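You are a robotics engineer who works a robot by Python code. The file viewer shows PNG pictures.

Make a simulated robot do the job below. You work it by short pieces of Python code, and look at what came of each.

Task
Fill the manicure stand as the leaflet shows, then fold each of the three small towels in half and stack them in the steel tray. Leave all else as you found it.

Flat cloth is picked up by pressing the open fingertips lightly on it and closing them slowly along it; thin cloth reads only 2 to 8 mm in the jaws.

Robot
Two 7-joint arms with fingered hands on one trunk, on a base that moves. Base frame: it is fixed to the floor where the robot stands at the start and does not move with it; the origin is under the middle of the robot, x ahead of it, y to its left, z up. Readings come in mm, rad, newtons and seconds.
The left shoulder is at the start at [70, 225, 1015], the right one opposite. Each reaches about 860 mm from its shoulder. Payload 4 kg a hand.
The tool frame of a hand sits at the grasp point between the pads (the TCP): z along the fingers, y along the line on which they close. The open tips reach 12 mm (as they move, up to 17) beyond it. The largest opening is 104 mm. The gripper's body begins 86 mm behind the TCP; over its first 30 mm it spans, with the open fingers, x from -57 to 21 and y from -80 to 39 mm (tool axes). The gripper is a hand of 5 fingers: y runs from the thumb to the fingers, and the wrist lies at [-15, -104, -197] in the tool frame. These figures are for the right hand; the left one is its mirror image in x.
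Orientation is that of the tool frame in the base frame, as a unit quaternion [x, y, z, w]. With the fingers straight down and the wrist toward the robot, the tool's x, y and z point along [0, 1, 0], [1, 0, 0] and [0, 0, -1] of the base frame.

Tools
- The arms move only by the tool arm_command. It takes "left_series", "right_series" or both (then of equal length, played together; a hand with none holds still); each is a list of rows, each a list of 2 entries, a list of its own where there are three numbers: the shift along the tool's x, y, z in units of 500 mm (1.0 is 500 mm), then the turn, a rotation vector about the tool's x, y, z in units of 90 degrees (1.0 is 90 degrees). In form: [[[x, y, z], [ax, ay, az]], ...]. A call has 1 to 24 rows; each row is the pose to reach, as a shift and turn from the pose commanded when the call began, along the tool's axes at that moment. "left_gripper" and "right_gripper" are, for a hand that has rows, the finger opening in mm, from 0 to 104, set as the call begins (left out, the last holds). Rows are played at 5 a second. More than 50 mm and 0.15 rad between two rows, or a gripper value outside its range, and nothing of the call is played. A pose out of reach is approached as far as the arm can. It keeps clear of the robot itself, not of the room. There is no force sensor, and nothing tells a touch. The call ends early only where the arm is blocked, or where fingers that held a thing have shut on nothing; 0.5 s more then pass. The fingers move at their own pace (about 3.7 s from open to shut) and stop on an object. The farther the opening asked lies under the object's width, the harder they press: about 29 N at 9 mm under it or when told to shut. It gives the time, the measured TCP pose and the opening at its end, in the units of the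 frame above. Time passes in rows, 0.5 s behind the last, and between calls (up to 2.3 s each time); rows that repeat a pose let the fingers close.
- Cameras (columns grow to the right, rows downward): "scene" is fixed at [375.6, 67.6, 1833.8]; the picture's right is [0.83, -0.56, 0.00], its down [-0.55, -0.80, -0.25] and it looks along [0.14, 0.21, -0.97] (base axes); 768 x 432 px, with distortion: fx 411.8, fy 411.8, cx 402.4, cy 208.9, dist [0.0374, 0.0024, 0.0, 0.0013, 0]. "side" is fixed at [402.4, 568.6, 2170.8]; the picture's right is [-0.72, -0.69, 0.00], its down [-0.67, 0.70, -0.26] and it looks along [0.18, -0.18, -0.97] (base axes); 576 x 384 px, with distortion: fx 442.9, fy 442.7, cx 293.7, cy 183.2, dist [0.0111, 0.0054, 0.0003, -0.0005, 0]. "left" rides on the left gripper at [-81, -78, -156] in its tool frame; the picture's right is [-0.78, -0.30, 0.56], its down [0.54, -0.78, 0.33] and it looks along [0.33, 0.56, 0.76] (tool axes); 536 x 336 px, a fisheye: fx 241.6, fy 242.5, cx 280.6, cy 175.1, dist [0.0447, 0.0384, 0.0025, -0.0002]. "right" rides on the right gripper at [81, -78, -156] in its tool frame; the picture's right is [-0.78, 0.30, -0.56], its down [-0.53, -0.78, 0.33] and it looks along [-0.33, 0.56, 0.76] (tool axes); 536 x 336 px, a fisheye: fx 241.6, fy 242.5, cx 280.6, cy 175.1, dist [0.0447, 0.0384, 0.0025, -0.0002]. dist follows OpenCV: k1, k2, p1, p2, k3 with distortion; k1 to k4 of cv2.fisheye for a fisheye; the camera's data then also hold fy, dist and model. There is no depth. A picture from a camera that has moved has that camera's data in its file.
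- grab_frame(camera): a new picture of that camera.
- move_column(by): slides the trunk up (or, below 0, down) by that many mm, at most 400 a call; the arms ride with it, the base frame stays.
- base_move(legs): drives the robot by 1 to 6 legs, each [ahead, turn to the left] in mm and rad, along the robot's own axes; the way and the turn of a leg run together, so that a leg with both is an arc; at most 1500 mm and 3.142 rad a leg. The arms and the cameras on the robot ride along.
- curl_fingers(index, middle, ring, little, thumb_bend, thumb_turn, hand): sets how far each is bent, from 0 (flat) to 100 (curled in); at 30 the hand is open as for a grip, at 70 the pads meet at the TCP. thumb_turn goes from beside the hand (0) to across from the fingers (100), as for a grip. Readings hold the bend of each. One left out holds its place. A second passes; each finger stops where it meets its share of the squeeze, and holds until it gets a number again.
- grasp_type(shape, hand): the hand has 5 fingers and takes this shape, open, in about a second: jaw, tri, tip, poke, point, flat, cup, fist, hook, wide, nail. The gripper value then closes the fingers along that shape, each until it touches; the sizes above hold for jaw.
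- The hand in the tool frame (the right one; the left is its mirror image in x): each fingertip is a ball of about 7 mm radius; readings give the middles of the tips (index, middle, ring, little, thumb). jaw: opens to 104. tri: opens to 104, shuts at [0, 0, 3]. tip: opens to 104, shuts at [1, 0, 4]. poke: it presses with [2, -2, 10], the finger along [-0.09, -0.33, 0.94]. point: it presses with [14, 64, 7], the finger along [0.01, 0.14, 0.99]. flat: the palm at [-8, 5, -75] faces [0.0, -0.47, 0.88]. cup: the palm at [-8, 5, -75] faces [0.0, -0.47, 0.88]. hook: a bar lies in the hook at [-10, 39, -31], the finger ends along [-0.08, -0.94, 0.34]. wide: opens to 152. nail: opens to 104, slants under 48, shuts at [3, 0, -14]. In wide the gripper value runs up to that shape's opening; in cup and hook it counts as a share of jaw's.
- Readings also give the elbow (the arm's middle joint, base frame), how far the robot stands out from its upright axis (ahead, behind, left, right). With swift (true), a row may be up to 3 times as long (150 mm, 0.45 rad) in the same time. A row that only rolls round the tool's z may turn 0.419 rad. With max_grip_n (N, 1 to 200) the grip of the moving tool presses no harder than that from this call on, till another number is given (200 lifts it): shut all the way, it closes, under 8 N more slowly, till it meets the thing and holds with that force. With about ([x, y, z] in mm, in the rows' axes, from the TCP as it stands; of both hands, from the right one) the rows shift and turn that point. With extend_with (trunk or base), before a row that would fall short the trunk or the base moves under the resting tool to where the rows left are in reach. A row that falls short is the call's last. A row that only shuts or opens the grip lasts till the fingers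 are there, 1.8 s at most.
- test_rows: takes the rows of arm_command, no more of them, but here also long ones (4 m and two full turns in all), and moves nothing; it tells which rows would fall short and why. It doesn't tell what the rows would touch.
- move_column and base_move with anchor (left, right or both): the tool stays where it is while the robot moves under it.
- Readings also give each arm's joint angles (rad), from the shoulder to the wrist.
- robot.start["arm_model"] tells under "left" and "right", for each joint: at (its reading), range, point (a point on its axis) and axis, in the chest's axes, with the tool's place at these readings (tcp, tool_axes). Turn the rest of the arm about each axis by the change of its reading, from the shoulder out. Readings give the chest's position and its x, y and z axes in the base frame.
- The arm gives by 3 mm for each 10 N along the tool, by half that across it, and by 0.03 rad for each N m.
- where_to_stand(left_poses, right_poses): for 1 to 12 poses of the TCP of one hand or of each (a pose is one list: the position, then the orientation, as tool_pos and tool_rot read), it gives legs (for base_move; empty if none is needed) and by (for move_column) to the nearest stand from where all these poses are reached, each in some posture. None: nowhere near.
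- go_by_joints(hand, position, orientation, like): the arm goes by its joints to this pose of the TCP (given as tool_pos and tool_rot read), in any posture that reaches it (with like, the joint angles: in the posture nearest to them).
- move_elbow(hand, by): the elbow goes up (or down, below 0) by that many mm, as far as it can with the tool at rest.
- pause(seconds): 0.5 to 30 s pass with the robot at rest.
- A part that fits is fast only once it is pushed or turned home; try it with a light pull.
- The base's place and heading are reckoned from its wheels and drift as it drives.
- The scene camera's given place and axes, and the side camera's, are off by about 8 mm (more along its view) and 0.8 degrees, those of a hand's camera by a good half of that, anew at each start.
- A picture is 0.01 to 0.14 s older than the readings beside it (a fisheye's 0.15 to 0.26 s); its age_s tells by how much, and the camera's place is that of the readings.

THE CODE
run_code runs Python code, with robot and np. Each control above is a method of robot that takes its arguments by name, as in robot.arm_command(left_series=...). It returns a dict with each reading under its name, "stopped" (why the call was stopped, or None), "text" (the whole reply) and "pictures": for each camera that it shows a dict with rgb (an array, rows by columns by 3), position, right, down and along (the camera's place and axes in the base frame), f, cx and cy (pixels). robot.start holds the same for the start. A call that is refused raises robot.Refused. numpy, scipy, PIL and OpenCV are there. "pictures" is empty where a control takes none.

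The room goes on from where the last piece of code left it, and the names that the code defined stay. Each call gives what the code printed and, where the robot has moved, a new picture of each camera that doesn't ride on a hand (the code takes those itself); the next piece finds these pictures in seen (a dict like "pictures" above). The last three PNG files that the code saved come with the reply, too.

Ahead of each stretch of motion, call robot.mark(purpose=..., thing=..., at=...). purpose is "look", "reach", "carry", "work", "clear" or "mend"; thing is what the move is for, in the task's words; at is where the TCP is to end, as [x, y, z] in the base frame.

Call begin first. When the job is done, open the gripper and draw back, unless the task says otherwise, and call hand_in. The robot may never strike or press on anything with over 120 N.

Request:
begin()

```text
The code runs in /workdir/runs/start0.
time: 0.0
left_tool_pos: [502.4, 268.8, 1010.3]
left_tool_rot: [0.702, 0.711, 0.02, -0.009]
left_width: 103.8
left_shape: jaw
left_bend: [30.0, 30.0, 30.0, 30.0, 30.0, 97.0]
left_fingertips: [[-5.9, 58.9, 3.0], [11.0, 59.1, 4.7], [27.7, 60.2, 1.2], [42.4, 57.0, -19.1], [-0.5, -58.7, 2.1]]
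left_joint angles: [1.618, 1.159, -0.977, 2.063, 1.347, -1.696, 0.819]
left_elbow: [216.0, 521.0, 1033.0]
right_tool_pos: [496.5, -267.2, 954.9]
right_tool_rot: [0.706, 0.708, 0.02, 0.017]
right_width: 103.8
right_shape: jaw
right_bend: [30.0, 30.0, 30.0, 30.0, 30.0, 97.0]
right_fingertips: [[5.9, 58.1, 3.0], [-11.4, 58.7, 3.4], [-28.3, 59.2, 0.5], [-43.2, 56.9, -19.1], [0.2, -58.9, 2.0]]
right_joint angles: [1.368, 0.998, -0.803, 2.213, 1.162, -1.796, 0.967]
right_elbow: [260.0, -494.0, 990.0]
trunk travel left (down, up): [-510.0, 430.0]
robot x, y, heading: [1.8, 1.7, 0.001]
stands out: [580.0, 270.0, 570.0, 600.0]
chest position: [19.2, -29.6, 1020.9]
chest axes: [[0.9998, 0.0006, -0.0189], [0.0, 0.9996, 0.0292], [0.0189, -0.0292, 0.9994]]
at 0 s; pictures: scene, side
```

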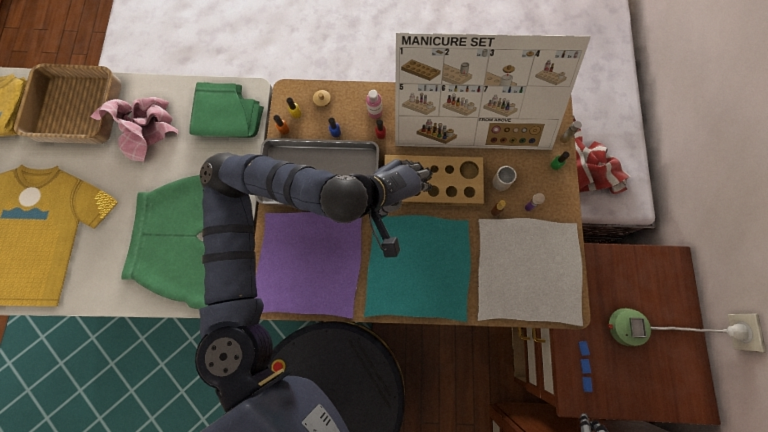

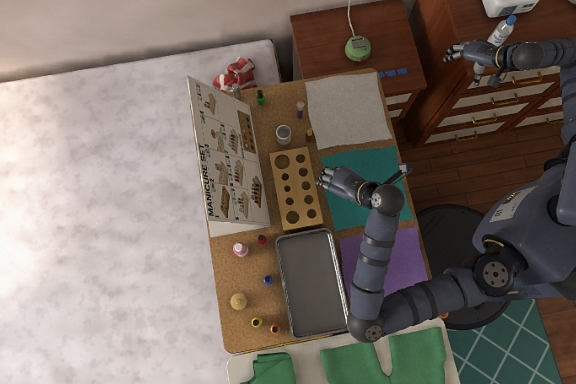

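```python
from PIL import Image
import cv2, json
print(robot.start.keys())
for k,v in robot.start.items():
    if k not in ('pictures',): print(k, v)
P={}
for c in ['scene','side','left','right']:
    r=robot.grab_frame(camera=c)
    p=r['pictures'][c]; P[c]=p
    print(c,{k:v for k,v in p.items() if k!='rgb'})
im=Image.fromarray(P['scene']['rgb']).crop((380,20,620,230)).resize((1440,1260),Image.LANCZOS); im.save('a.png')
Image.fromarray(P['left']['rgb']).resize((1340,840),Image.LANCZOS).save('l.png')
Image.fromarray(P['right']['rgb']).resize((1340,840),Image.LANCZOS).save('r.png')
```

```text
dict_keys(['stopped', 'text', 'time', 'left_tool_pos', 'left_tool_rot', 'left_width', 'left_shape', 'left_bend', 'left_fingertips', 'left_joint angles', 'left_elbow', 'right_tool_pos', 'right_tool_rot', 'right_width', 'right_shape', 'right_bend', 'right_fingertips', 'right_joint angles', 'right_elbow', 'trunk travel left (down, up)', 'robot x, y, heading', 'stands out', 'chest position', 'chest axes', 'pictures', 'arm_model'])
stopped None
text time: 0.0
left_tool_pos: [502.4, 268.8, 1010.3]
left_tool_rot: [0.702, 0.711, 0.02, -0.009]
left_width: 103.8
left_shape: jaw
left_bend: [30.0, 30.0, 30.0, 30.0, 30.0, 97.0]
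left_fingertips: [[-5.9, 58.9, 3.0], [11.0, 59.1, 4.7], [27.7, 60.2, 1.2], [42.4, 57.0, -19.1], [-0.5, -58.7, 2.1]]
left_joint angles: [1.618, 1.159, -0.977, 2.063, 1.347, -1.696, 0.819]
left_elbow: [216.0, 521.0, 1033.0]
right_tool_pos: [496.5, -267.2, 954.9]
right_tool_rot: [0.706, 0.708, 0.02, 0.017]
right_width: 103.8
right_shape: jaw
right_bend: [30.0, 30.0, 30.0, 30.0, 30.0, 97.0]
right_fingertips: [[5.9, 58.1, 3.0], [-11.4, 58.7, 3.4], [-28.3, 59.2, 0.5], [-43.2, 56.9, -19.1], [0.2, -58.9, 2.0]]
right_joint angles: [1.368, 0.998, -0.803, 2.213, 1.162, -1.796, 0.967]
right_elbow: [260.0, -494.0, 990.0]
trunk travel left (down, up): [-510.0, 430.0]
robot x, y, heading: [1.8, 1.7, 0.001]
stands out: [580.0, 270.0, 570.0, 600.0]
chest position: [19.2, -29.6, 1020.9]
chest axes: [[0.9998, 0.0006, -0.0189], [0.0, 0.9996, 0.0292], [0.0189, -0.0292, 0.9994]]
time 0.0
left_tool_pos [502.4, 268.8, 1010.3]
left_tool_rot [0.702, 0.711, 0.02, -0.009]
left_width 103.8
left_shape jaw
left_bend [30.0, 30.0, 30.0, 30.0, 30.0, 97.0]
left_fingertips [[-5.9, 58.9, 3.0], [11.0, 59.1, 4.7], [27.7, 60.2, 1.2], [42.4, 57.0, -19.1], [-0.5, -58.7, 2.1]]
left_joint angles [1.618, 1.159, -0.977, 2.063, 1.347, -1.696, 0.819]
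left_elbow [216.0, 521.0, 1033.0]
right_tool_pos [496.5, -267.2, 954.9]
right_tool_rot [0.706, 0.708, 0.02, 0.017]
right_width 103.8
right_shape jaw
right_bend [30.0, 30.0, 30.0, 30.0, 30.0, 97.0]
right_fingertips [[5.9, 58.1, 3.0], [-11.4, 58.7, 3.4], [-28.3, 59.2, 0.5], [-43.2, 56.9, -19.1], [0.2, -58.9, 2.0]]
right_joint angles [1.368, 0.998, -0.803, 2.213, 1.162, -1.796, 0.967]
right_elbow [260.0, -494.0, 990.0]
trunk travel left (down, up) [-510.0, 430.0]
robot x, y, heading [1.8, 1.7, 0.001]
stands out [580.0, 270.0, 570.0, 600.0]
chest position [19.2, -29.6, 1020.9]
chest axes [[0.9998, 0.0006, -0.0189], [0.0, 0.9996, 0.0292], [0.0189, -0.0292, 0.9994]]
arm_model {'left': {'at': [1.6174, 1.15977, -0.97721, 2.06333, 1.34774, -1.69663, 0.81891], 'range': [[-1.15192, 2.96706], [-0.40143, 2.56563], [-2.56563, 2.56563], [0.03491, 2.51327], [-2.86234, 2.86234], [-2.00713, 2.00713], [-3.00197, 3.00197]], 'point': [[51.0, 184.4, -10.5], [51.0, 254.3, -12.6], [90.5, 345.1, -12.6], [197.2, 550.6, -0.4], [255.4, 493.4, 59.4], [349.6, 343.7, 174.1], [385.0, 343.4, 132.0]], 'axis': [[-0.0006, -0.9996, 0.0292], [-0.0655, 0.0292, 0.9974], [-0.3993, -0.9168, 0.0006], [0.5658, -0.2469, -0.7867], [-0.4469, 0.71, -0.5443], [-0.5506, -0.6978, -0.4582], [-0.6435, 0.0051, 0.7654]], 'slides': [False, False, False, False, False, False, False], 'tcp': [464.6, 326.9, -17.0], 'tool_axes': [[-0.0124, 0.9998, -0.0171], [0.9985, 0.0133, 0.0531], [0.0533, -0.0164, -0.9984]]}, 'right': {'at': [1.36921, 0.9978, -0.80215, 2.21273, 1.16274, -1.79612, 0.96656], 'range': [[-1.15192, 2.96706], [-0.40143, 2.56563], [-2.56563, 2.56563], [0.03491, 2.51327], [-2.86234, 2.86234], [-2.00713, 2.00713], [-3.00197, 3.00197]], 'point': [[50.8, -125.5, -1.5], [50.8, -195.5, 0.6], [103.5, -278.9, -6.7], [241.0, -465.6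, -12.6], [283.7, -391.9, 42.0], [338.1, -216.9, 146.3], [375.1, -218.9, 105.6]], 'axis': [[-0.0006, -0.9996, 0.0292], [-0.1816, -0.0286, -0.9829], [0.5327, -0.8431, -0.0739], [-0.4441, -0.3528, 0.8236], [0.258, 0.8299, 0.4946], [0.6113, -0.5367, 0.5816], [0.6716, -0.0369, -0.74]], 'slides': [False, False, False, False, False, False, False], 'tcp': [459.9, -211.4, -41.2], 'tool_axes': [[-0.0029, 0.9986, -0.0525], [0.9959, 0.0076, 0.0902], [0.0905, -0.052, -0.9945]]}}
scene {'position': array([ 375.6,   67.6, 1833.8]), 'right': array([ 0.8258, -0.564 ,  0.    ]), 'down': array([-0.5458, -0.7991, -0.2522]), 'along': array([ 0.1423,  0.2083, -0.9677]), 'f': 411.8, 'cx': 402.4, 'cy': 208.9, 'fy': 411.8, 'dist': array([0.0374, 0.0024, 0.    , 0.0013, 0.    ]), 'model': 'radial', 'age_s': 0.106}
side {'position': array([ 402.4,  568.6, 2170.8]), 'right': array([-0.7196, -0.6943,  0.    ]), 'down': array([-0.6711,  0.6956, -0.2566]), 'along': array([ 0.1781, -0.1846, -0.9665]), 'f': 442.9, 'cx': 293.7, 'cy': 183.2, 'fy': 442.7, 'dist': array([ 0.0111,  0.0054,  0.0003, -0.0005,  0.    ]), 'model': 'radial', 'age_s': 0.099}
left {'position': array([ 423.2,  180.7, 1161.2]), 'right': array([-0.2769, -0.7554, -0.5938]), 'down': array([-0.7783,  0.5388, -0.3225]), 'along': array([ 0.5636,  0.3728, -0.7371]), 'f': 241.6, 'cx': 280.6, 'cy': 175.1, 'fy': 242.5, 'dist': array([ 0.0447,  0.0384,  0.0025, -0.0002]), 'model': 'fisheye', 'age_s': 0.203}
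right {'position': array([ 410.6, -186.6, 1107.4]), 'right': array([ 0.2698, -0.7786,  0.5666]), 'down': array([-0.7554, -0.536 , -0.3769]), 'along': array([ 0.5971, -0.3263, -0.7328]), 'f': 241.6, 'cx': 280.6, 'cy': 175.1, 'fy': 242.5, 'dist': array([ 0.0447,  0.0384,  0.0025, -0.0002]), 'model': 'fisheye', 'age_s': 0.189}
at 0 s; pictures: a.png, l.png, r.png
```

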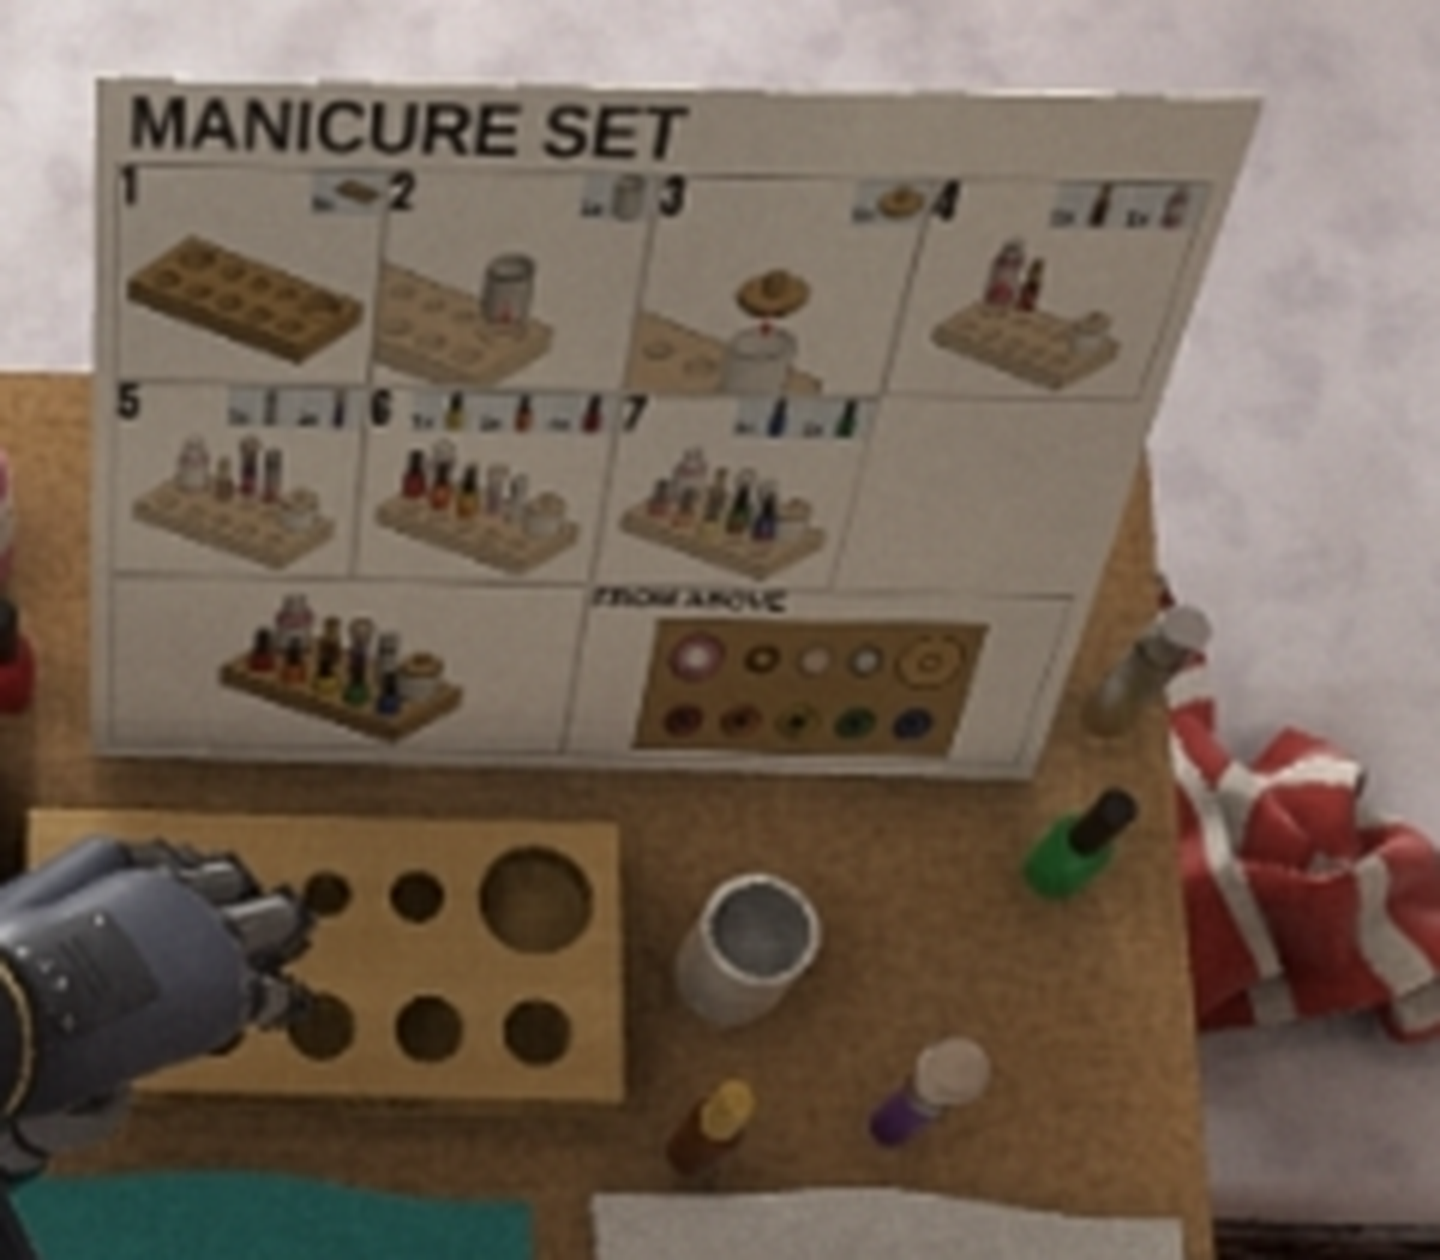

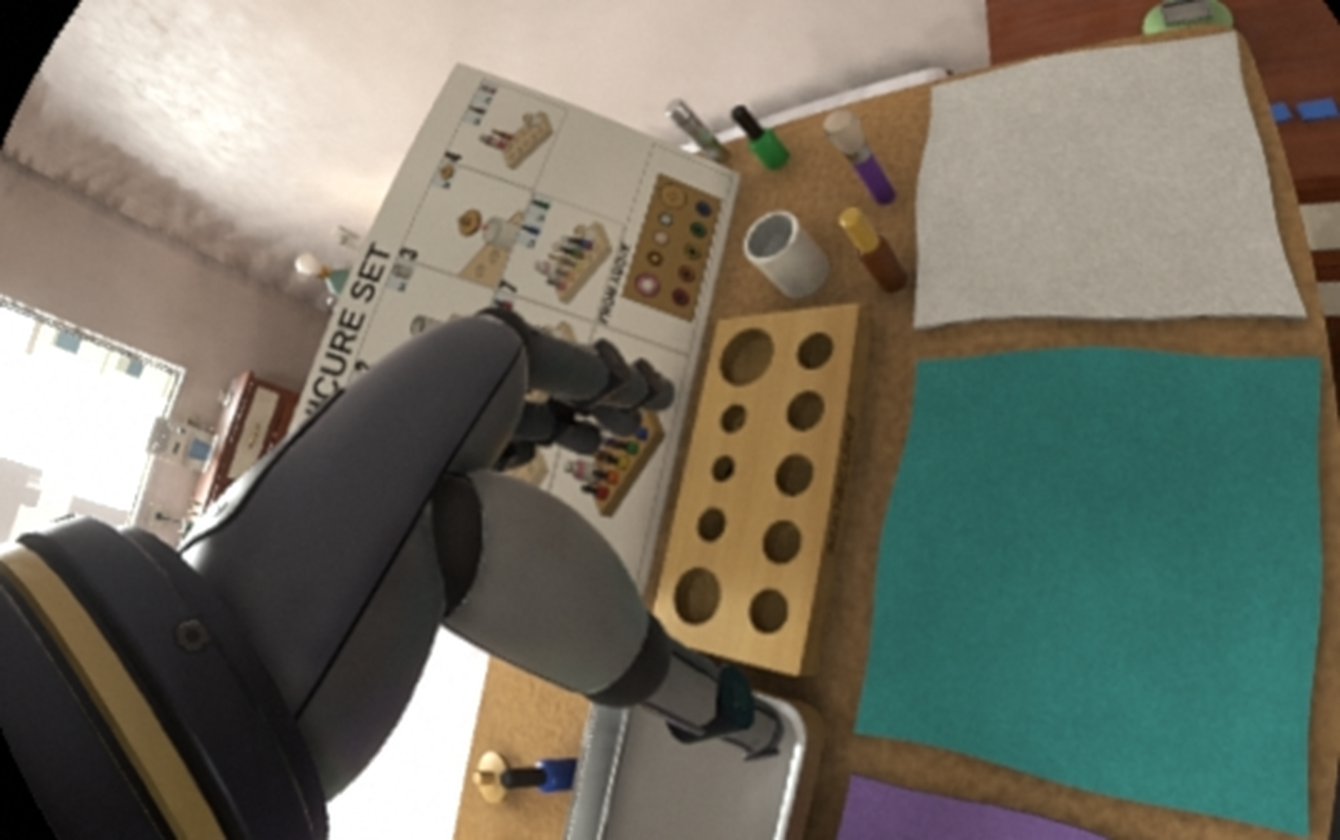

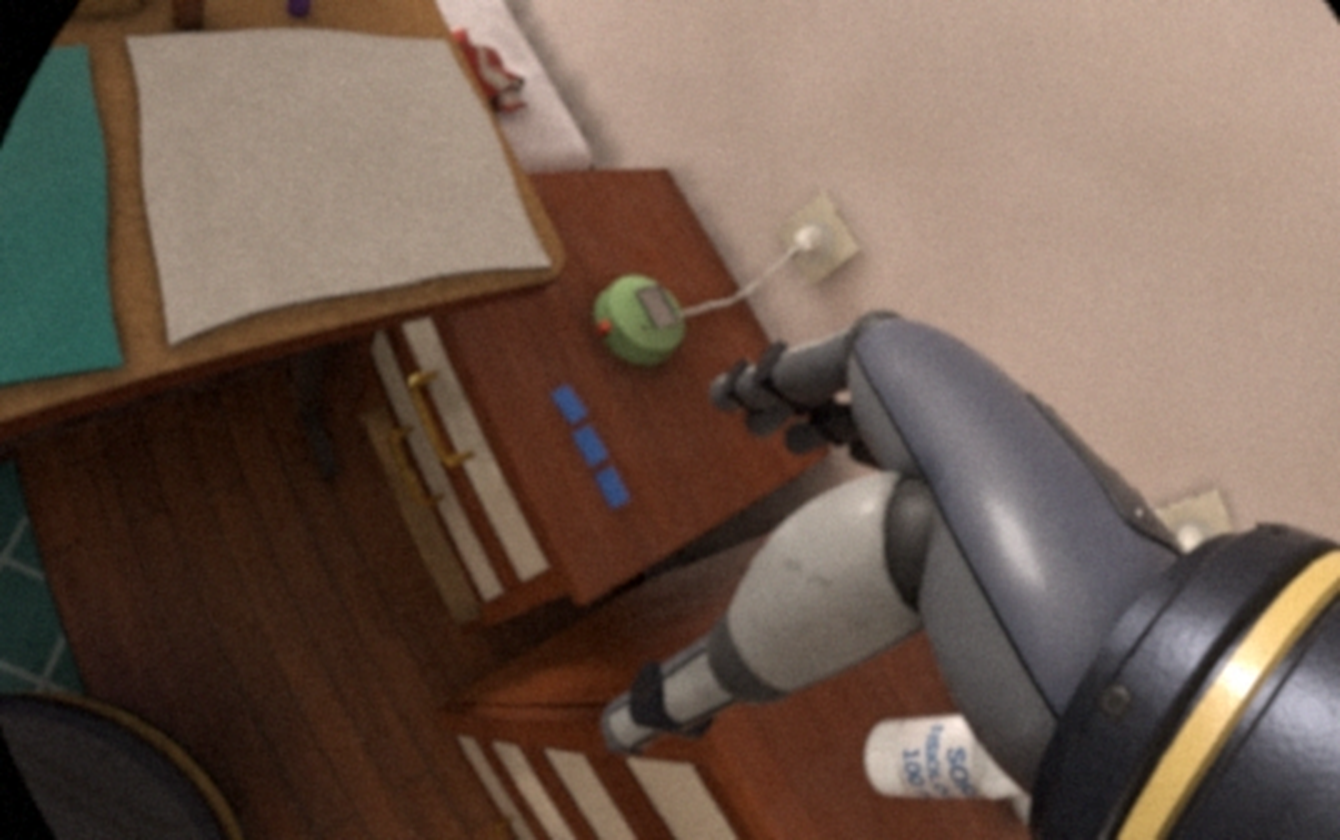

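```python
from scipy.spatial.transform import Rotation as Rot
from scipy.optimize import least_squares
np.set_printoptions(precision=1,suppress=True,linewidth=160)
def Kof(p): return np.array([[p['f'],0,p['cx']],[0,p.get('fy',p['f']),p['cy']],[0,0,1.]])
def Rof(p): return np.array([p['right'],p['down'],p['along']],float)
def ray(p,uv):
    uv=np.array(uv,float).reshape(-1,1,2)
    if p['model']=='fisheye':
        x=(uv[:,0,0]-p['cx'])/p['f']; y=(uv[:,0,1]-p['cy'])/p['fy']
        td=np.hypot(x,y); th=td.copy(); k=p['dist']
        for i in range(20):
            f=th*(1+k[0]*th**2+k[1]*th**4+k[2]*th**6+k[3]*th**8)-td
            df=1+3*k[0]*th**2+5*k[1]*th**4+7*k[2]*th**6+9*k[3]*th**8
            th-=f/df
        s=np.sin(th)/np.maximum(td,1e-9)
        d=np.c_[x*s,y*s,np.cos(th)]
    else:
        n=cv2.undistortPoints(uv,Kof(p),np.array(p['dist'],float))[:,0]
        d=np.c_[n,np.ones(len(n))]
    d=d@Rof(p); d/=np.linalg.norm(d,axis=1)[:,None]
    return d if len(d)>1 else d[0]
def proj(p,X):
    X=np.array(X,float); one=X.ndim==1; X=X.reshape(-1,3)
    c=(X-p['position'])@Rof(p).T
    if p['model']=='fisheye':
        r=np.hypot(c[:,0],c[:,1]); th=np.arctan2(r,c[:,2]); k=p['dist']
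        td=th*(1+k[0]*th**2+k[1]*th**4+k[2]*th**6+k[3]*th**8)
        uv=np.c_[p['cx']+p['f']*td*c[:,0]/np.maximum(r,1e-9),p['cy']+p['fy']*td*c[:,1]/np.maximum(r,1e-9)]
    else:
        x=c[:,0]/c[:,2]; y=c[:,1]/c[:,2]; r2=x*x+y*y; k1,k2,p1,p2,k3=p['dist']
        g=1+k1*r2+k2*r2**2+k3*r2**3
        uv=np.c_[p['cx']+p['f']*(x*g+2*p1*x*y+p2*(r2+2*x*x)),p['cy']+p['fy']*(y*g+p1*(r2+2*y*y)+2*p2*x*y)]
    return uv[0] if one else uv
def onz(p,uv,z):
    d=ray(p,uv); t=(z-p['position'][2])/d[...,2]
    return p['position']+d*np.array(t)[...,None]
def tri(obs):
    A=np.zeros((3,3)); b=np.zeros(3)
    for p,uv in obs:
        d=ray(p,uv); M=np.eye(3)-np.outer(d,d); A+=M; b+=M@p['position']
    X=np.linalg.solve(A,b)
    return X,[np.round(proj(p,X)-uv,1) for p,uv in obs]
from PIL import ImageDraw
def crop(p,box,s,name,grid=10,gain=1.0,pts=None):
    rgb=p['rgb'] if isinstance(p,dict) else p
    if gain!=1: rgb=np.clip(255*(rgb/255.)**(1/gain),0,255).astype(np.uint8)
    x0,y0,x1,y1=box
    im=Image.fromarray(rgb).crop(box).resize((int((x1-x0)*s),int((y1-y0)*s)),Image.BICUBIC)
    d=ImageDraw.Draw(im)
    if grid:
        for x in range(-(-x0//grid)*grid,x1,grid):
            X=(x-x0+.5)*s; d.line([(X,0),(X,8)],fill='yellow'); d.text((X+2,8),str(x),fill='yellow')
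            for y in range(-(-y0//grid)*grid,y1,grid):
                Y=(y-y0+.5)*s; d.ellipse([X-1,Y-1,X+1,Y+1],fill='cyan')
        for y in range(-(-y0//grid)*grid,y1,grid):
            Y=(y-y0+.5)*s; d.line([(0,Y),(8,Y)],fill='yellow'); d.text((10,Y-5),str(y),fill='yellow')
    if pts is not None:
        for q in pts:
            X=(q[0]-x0+.5)*s;Y=(q[1]-y0+.5)*s
            d.ellipse([X-1.5,Y-1.5,X+1.5,Y+1.5],fill='red')
    im.save(name); return im
P0=P
a=robot.grab_frame(camera='scene')['pictures']['scene']['rgb'].astype(float)
print(np.abs(a-P['scene']['rgb']).mean())
crop(P['scene'],(250,70,410,230),8,'a.png',gain=1.3)
crop(P['side'],(200,200,370,370),8,'b.png',gain=1.3)
crop(P['side'],(180,60,350,230),8,'c.png',gain=1.3)
```

```text
1.388278034979424
at 0 s; pictures: a.png, b.png, c.png
```

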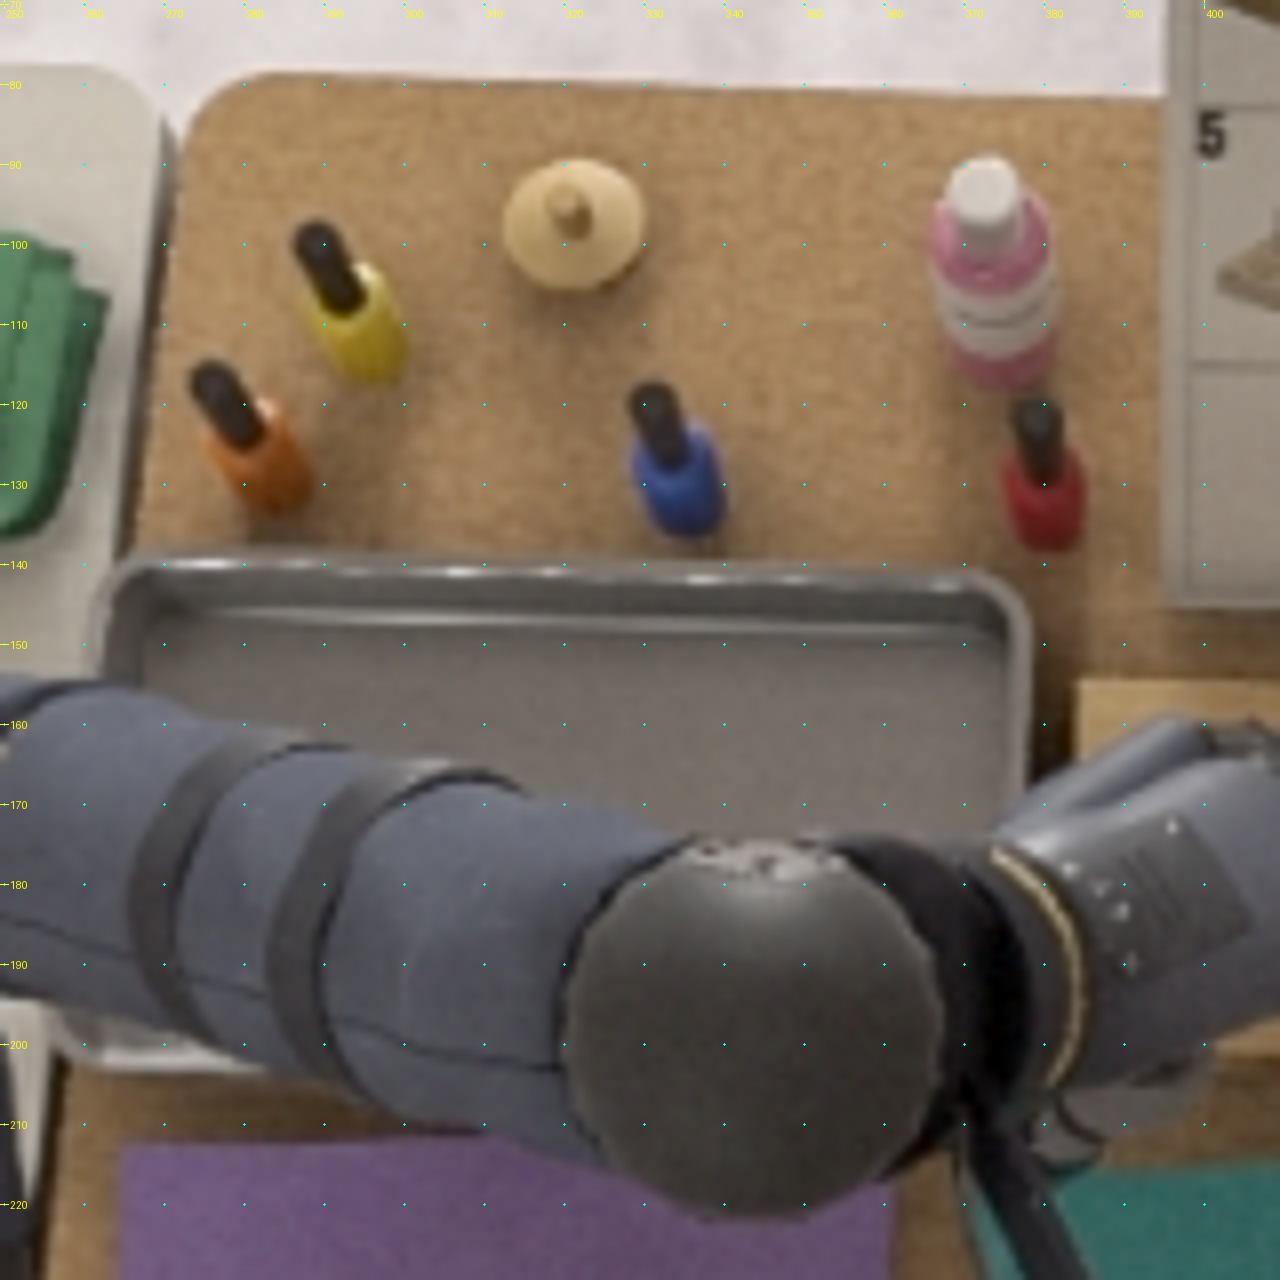

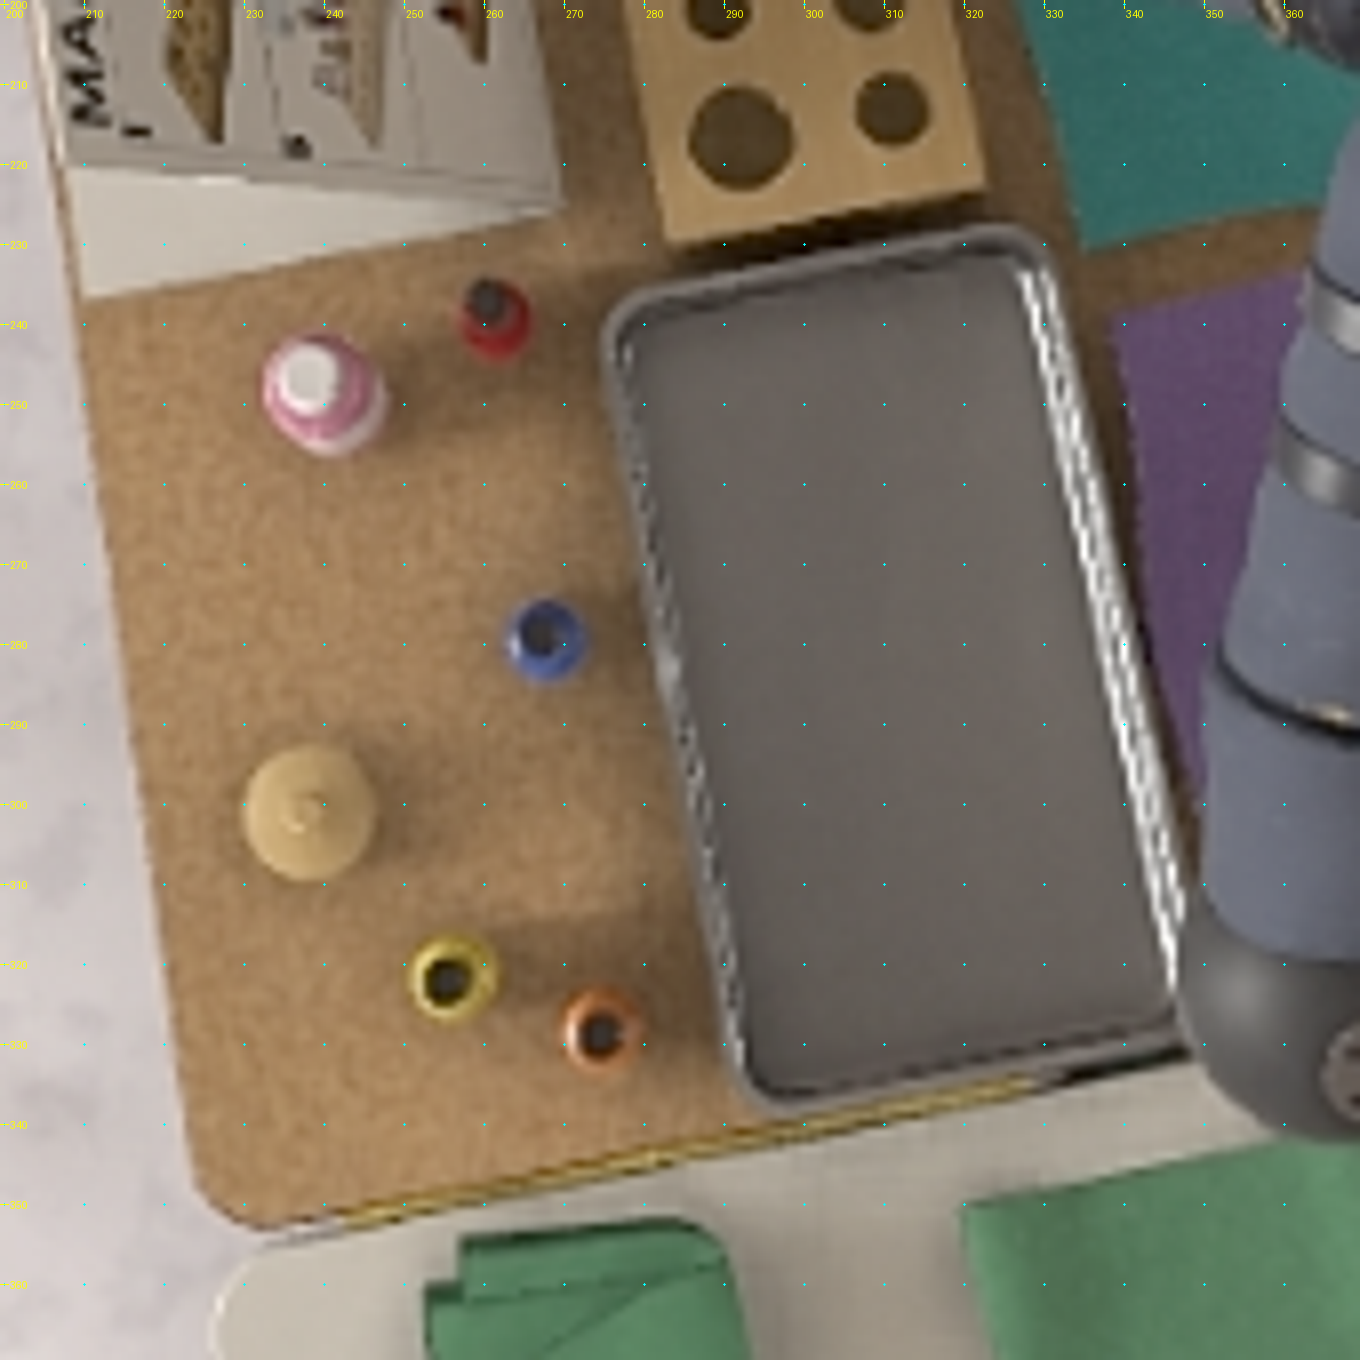

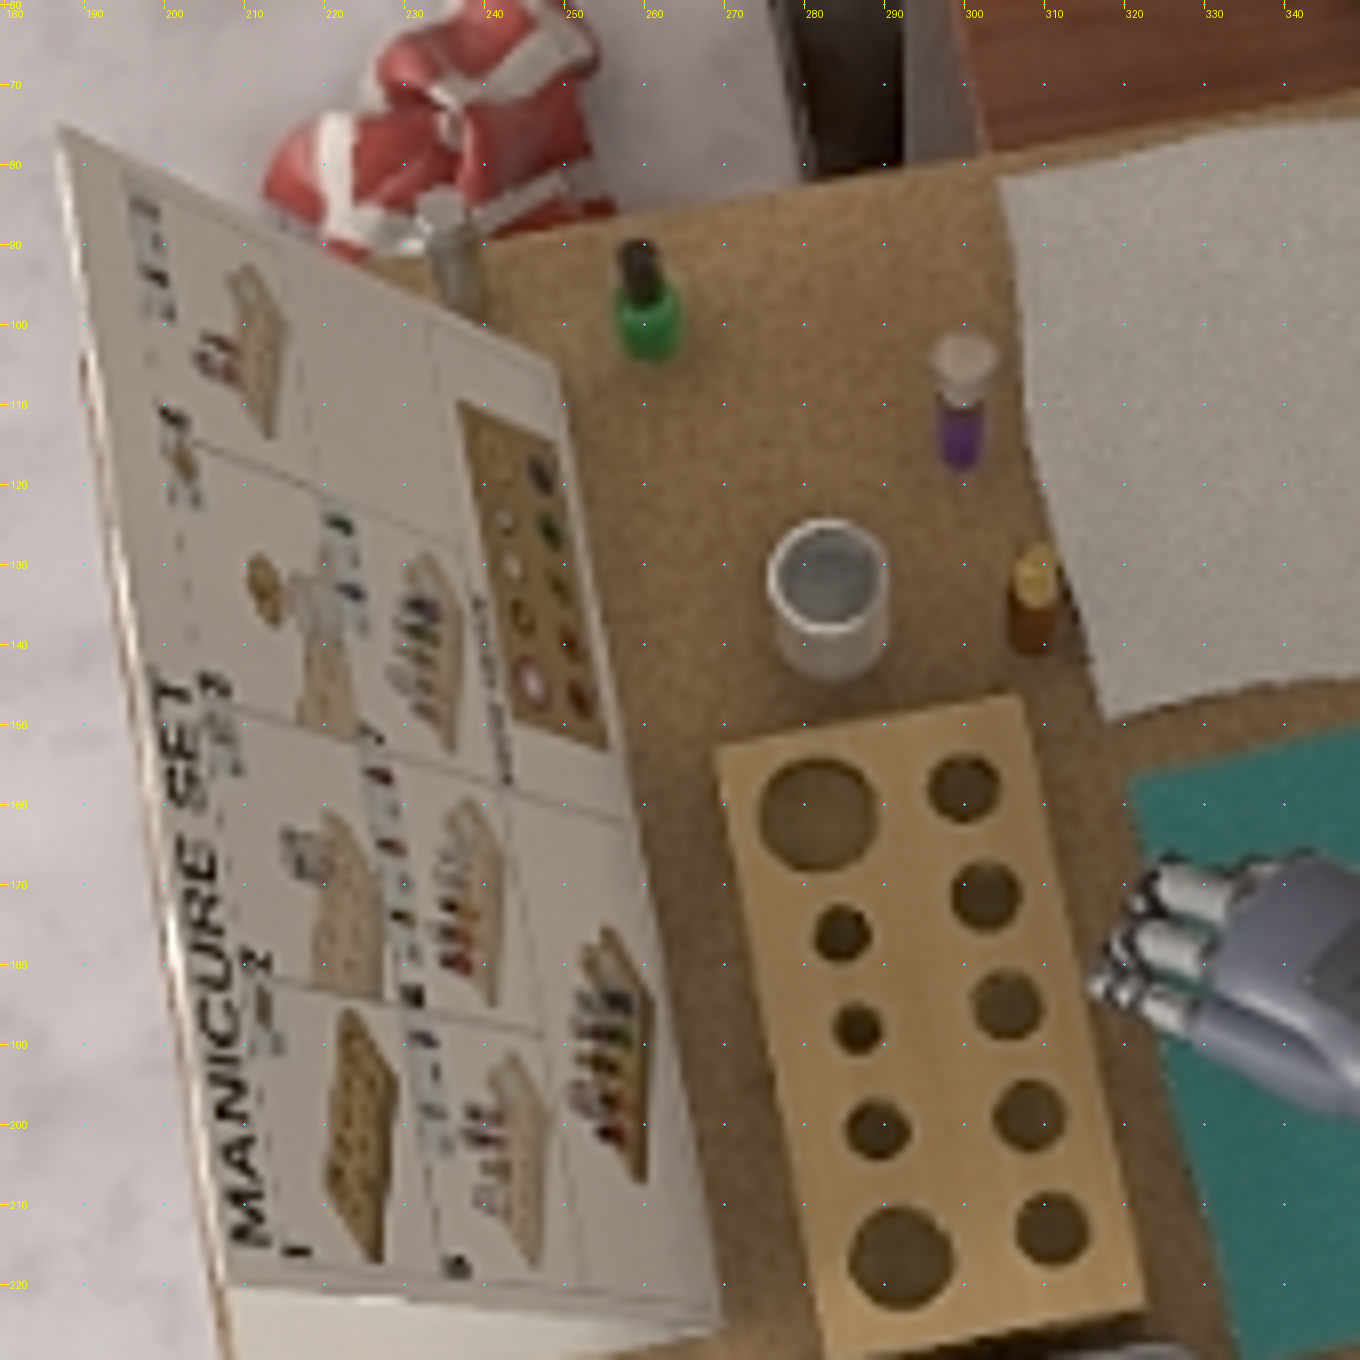

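```python
import time
def snap(c,n=4):
    acc=None
    for i in range(n):
        p=robot.grab_frame(camera=c)['pictures'][c]
        acc=p['rgb'].astype(float) if acc is None else acc+p['rgb']
    p=dict(p); p['rgb']=np.clip(acc/n+.5,0,255).astype(np.uint8); return p
t=time.time()
P0={c:snap(c,8) for c in ['scene','side','left','right']}
print(time.time()-t, robot.grab_frame(camera='scene').keys())
crop(P0['scene'],(420,110,600,240),8,'a.png',gain=1.4)
crop(P0['left'],(250,20,400,160),9,'b.png',gain=1.3)
crop(P0['left'],(240,110,400,300),7,'c.png',gain=1.3)
```

```text
9.820077180862427 dict_keys(['stopped', 'text', 'taken', 'pictures'])
at 0 s; pictures: a.png, b.png, c.png
```

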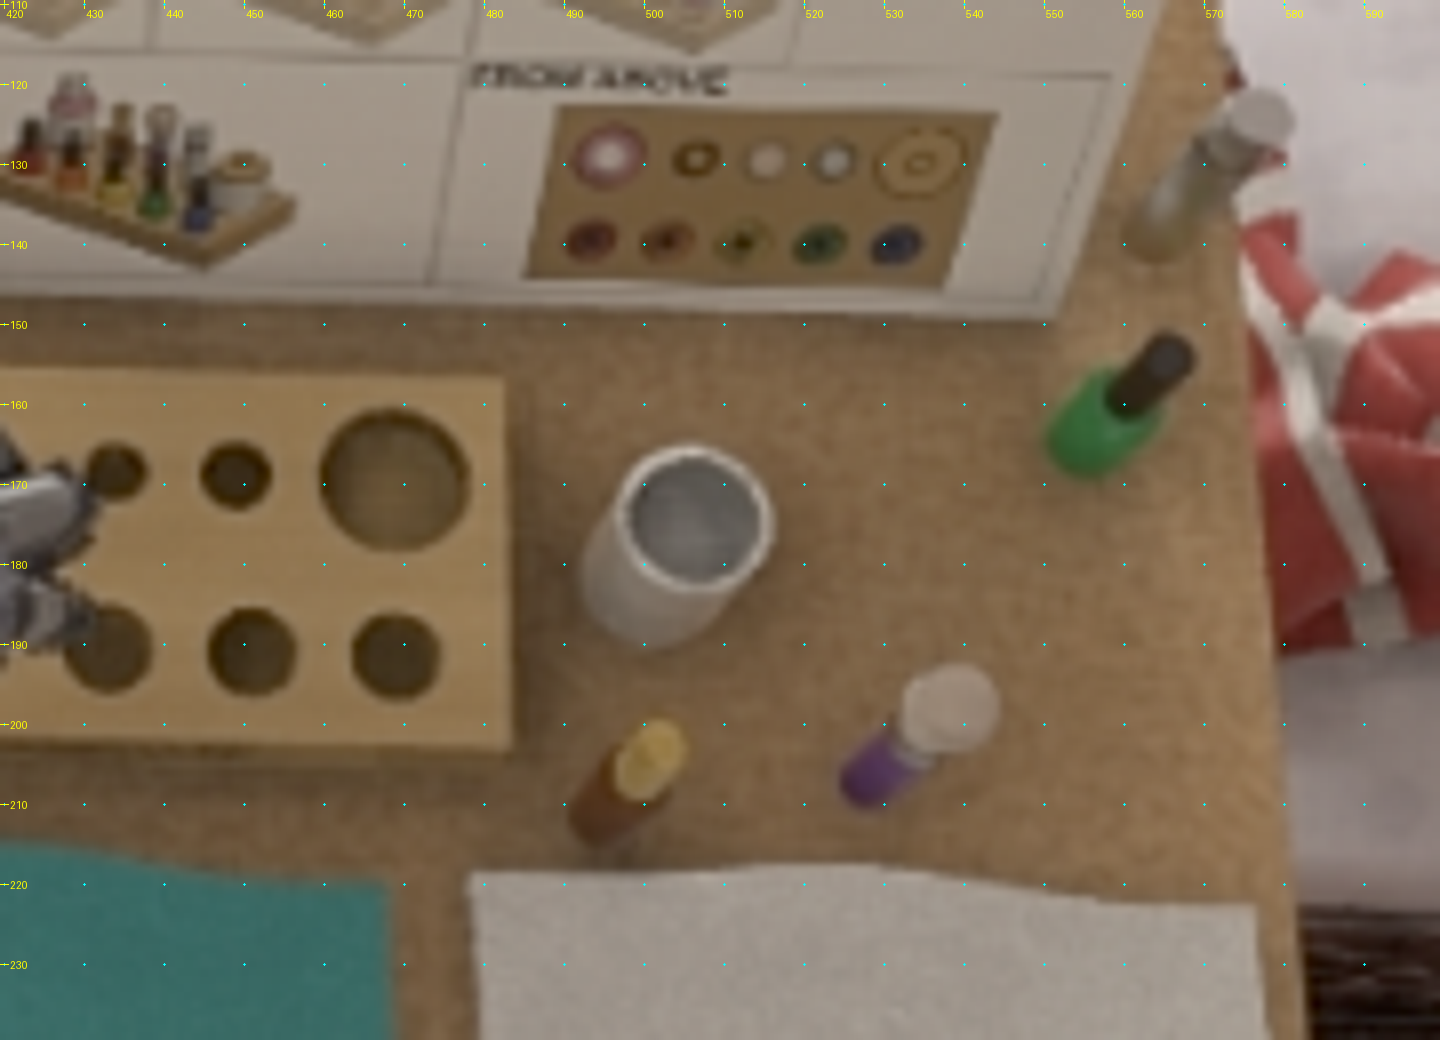

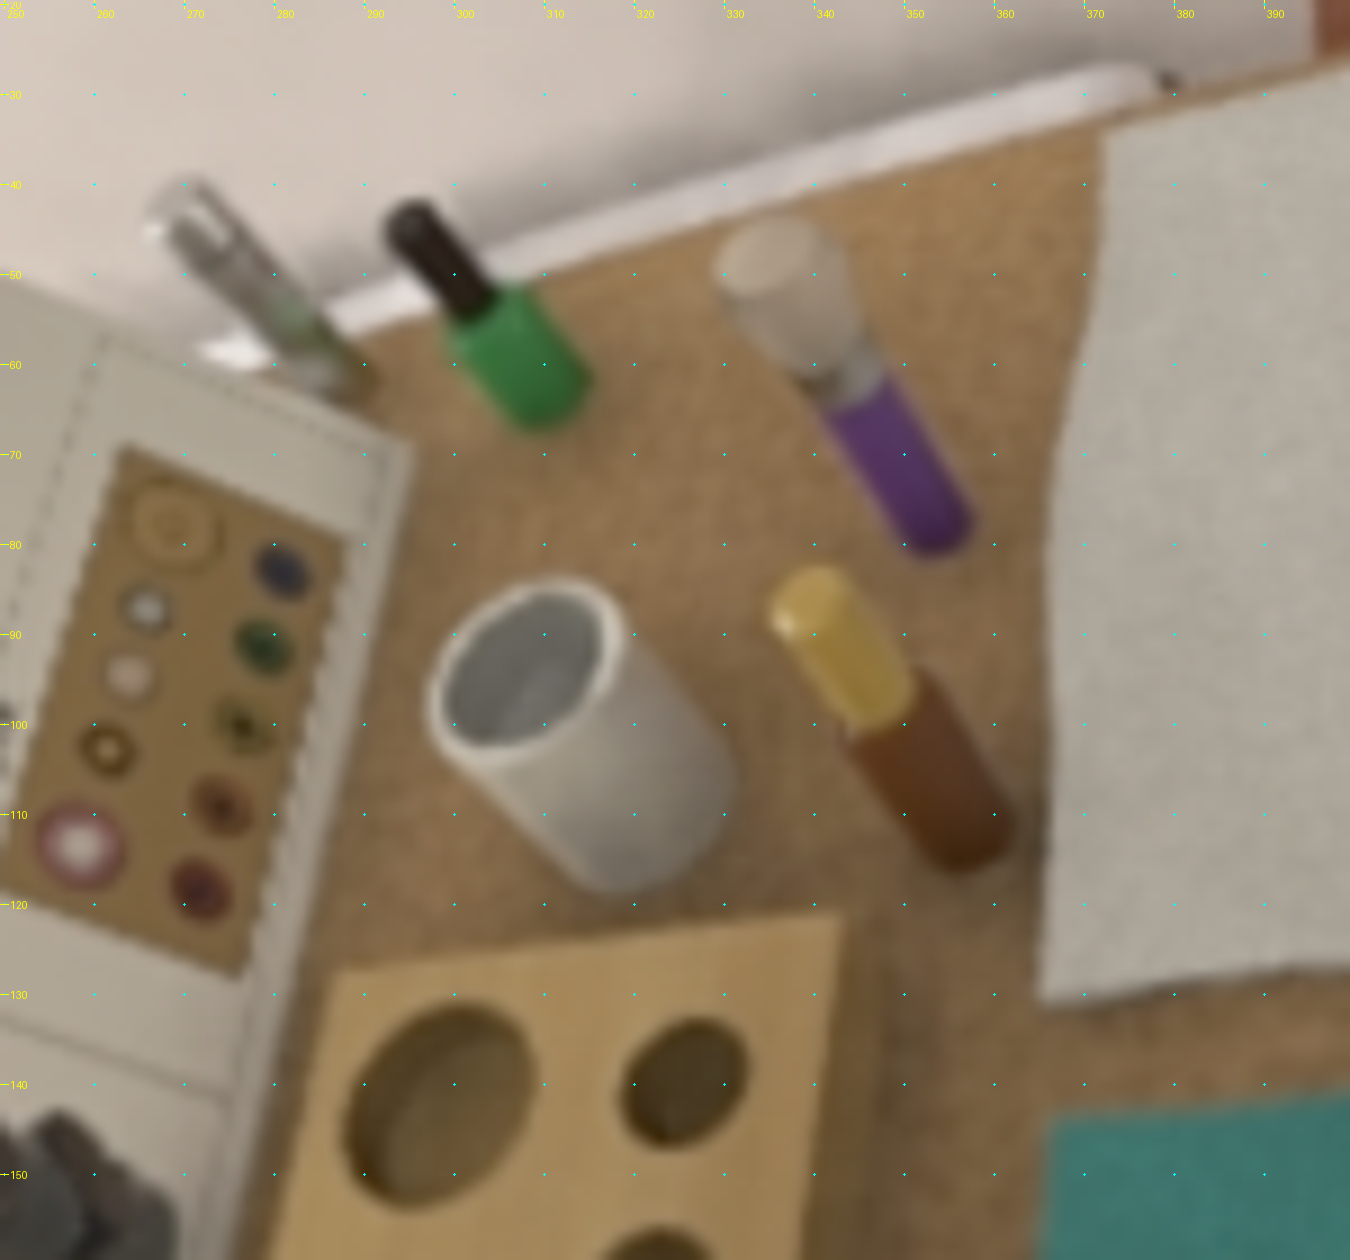

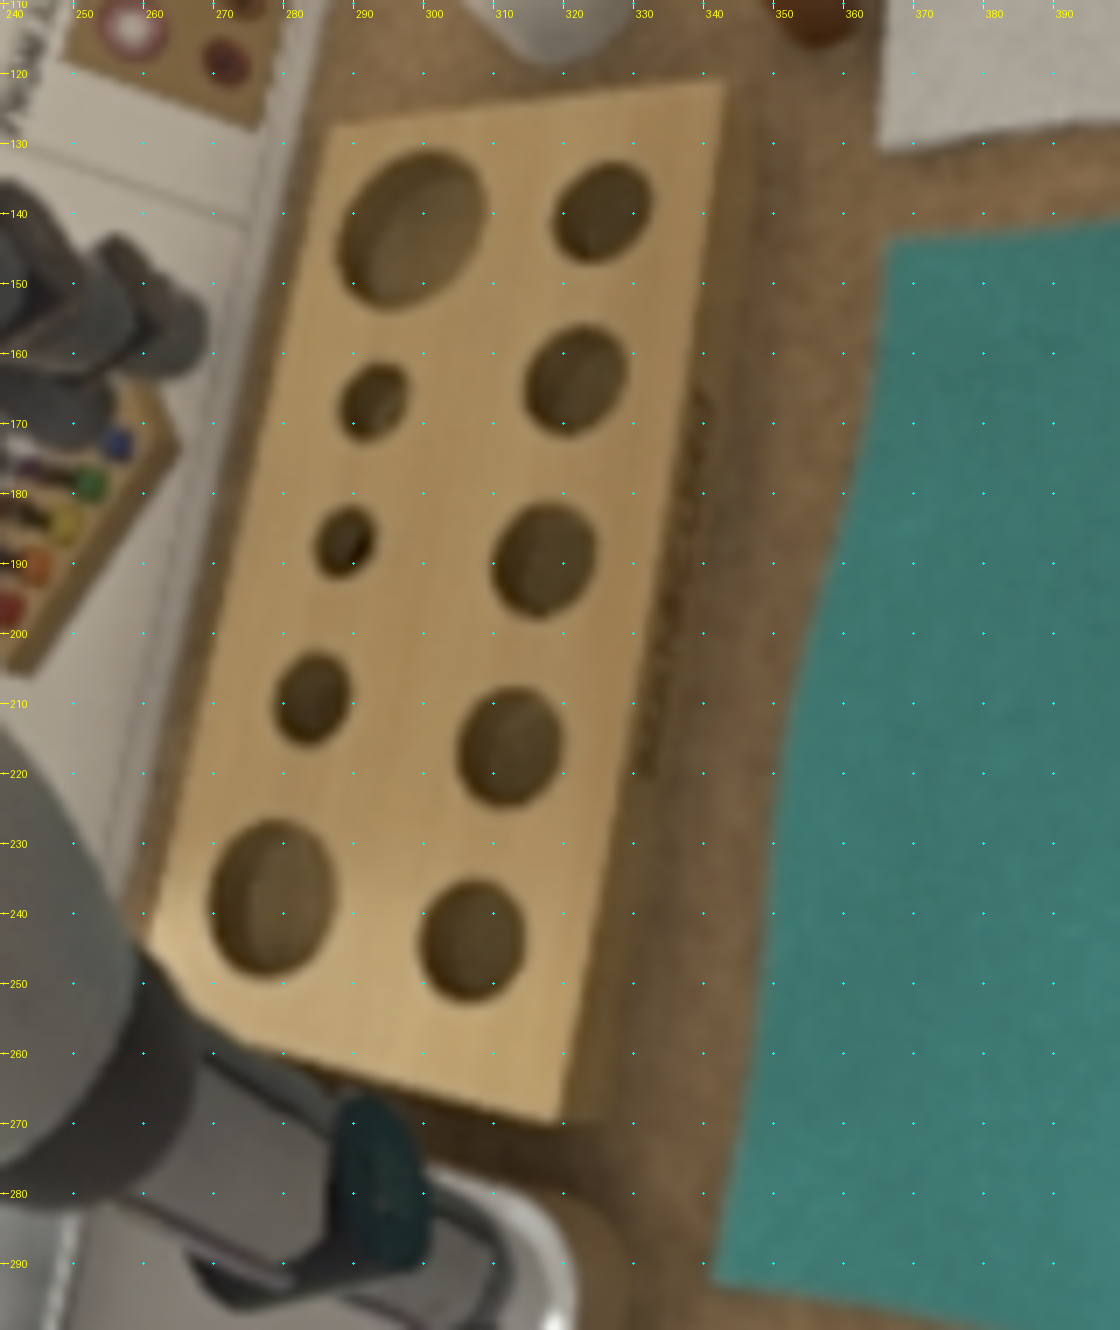

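```python
sc=snap('scene',16); P0['scene']=sc
crop(sc,(390,28,595,152),7,'a.png',grid=0,gain=1.4)
crop(sc,(240,195,610,340),4,'b.png',grid=20,gain=1.3)
crop(P0['side'],(290,55,450,345),4.5,'c.png',grid=20,gain=1.3)
```

```text
at 0 s; pictures: a.png, b.png, c.png
```

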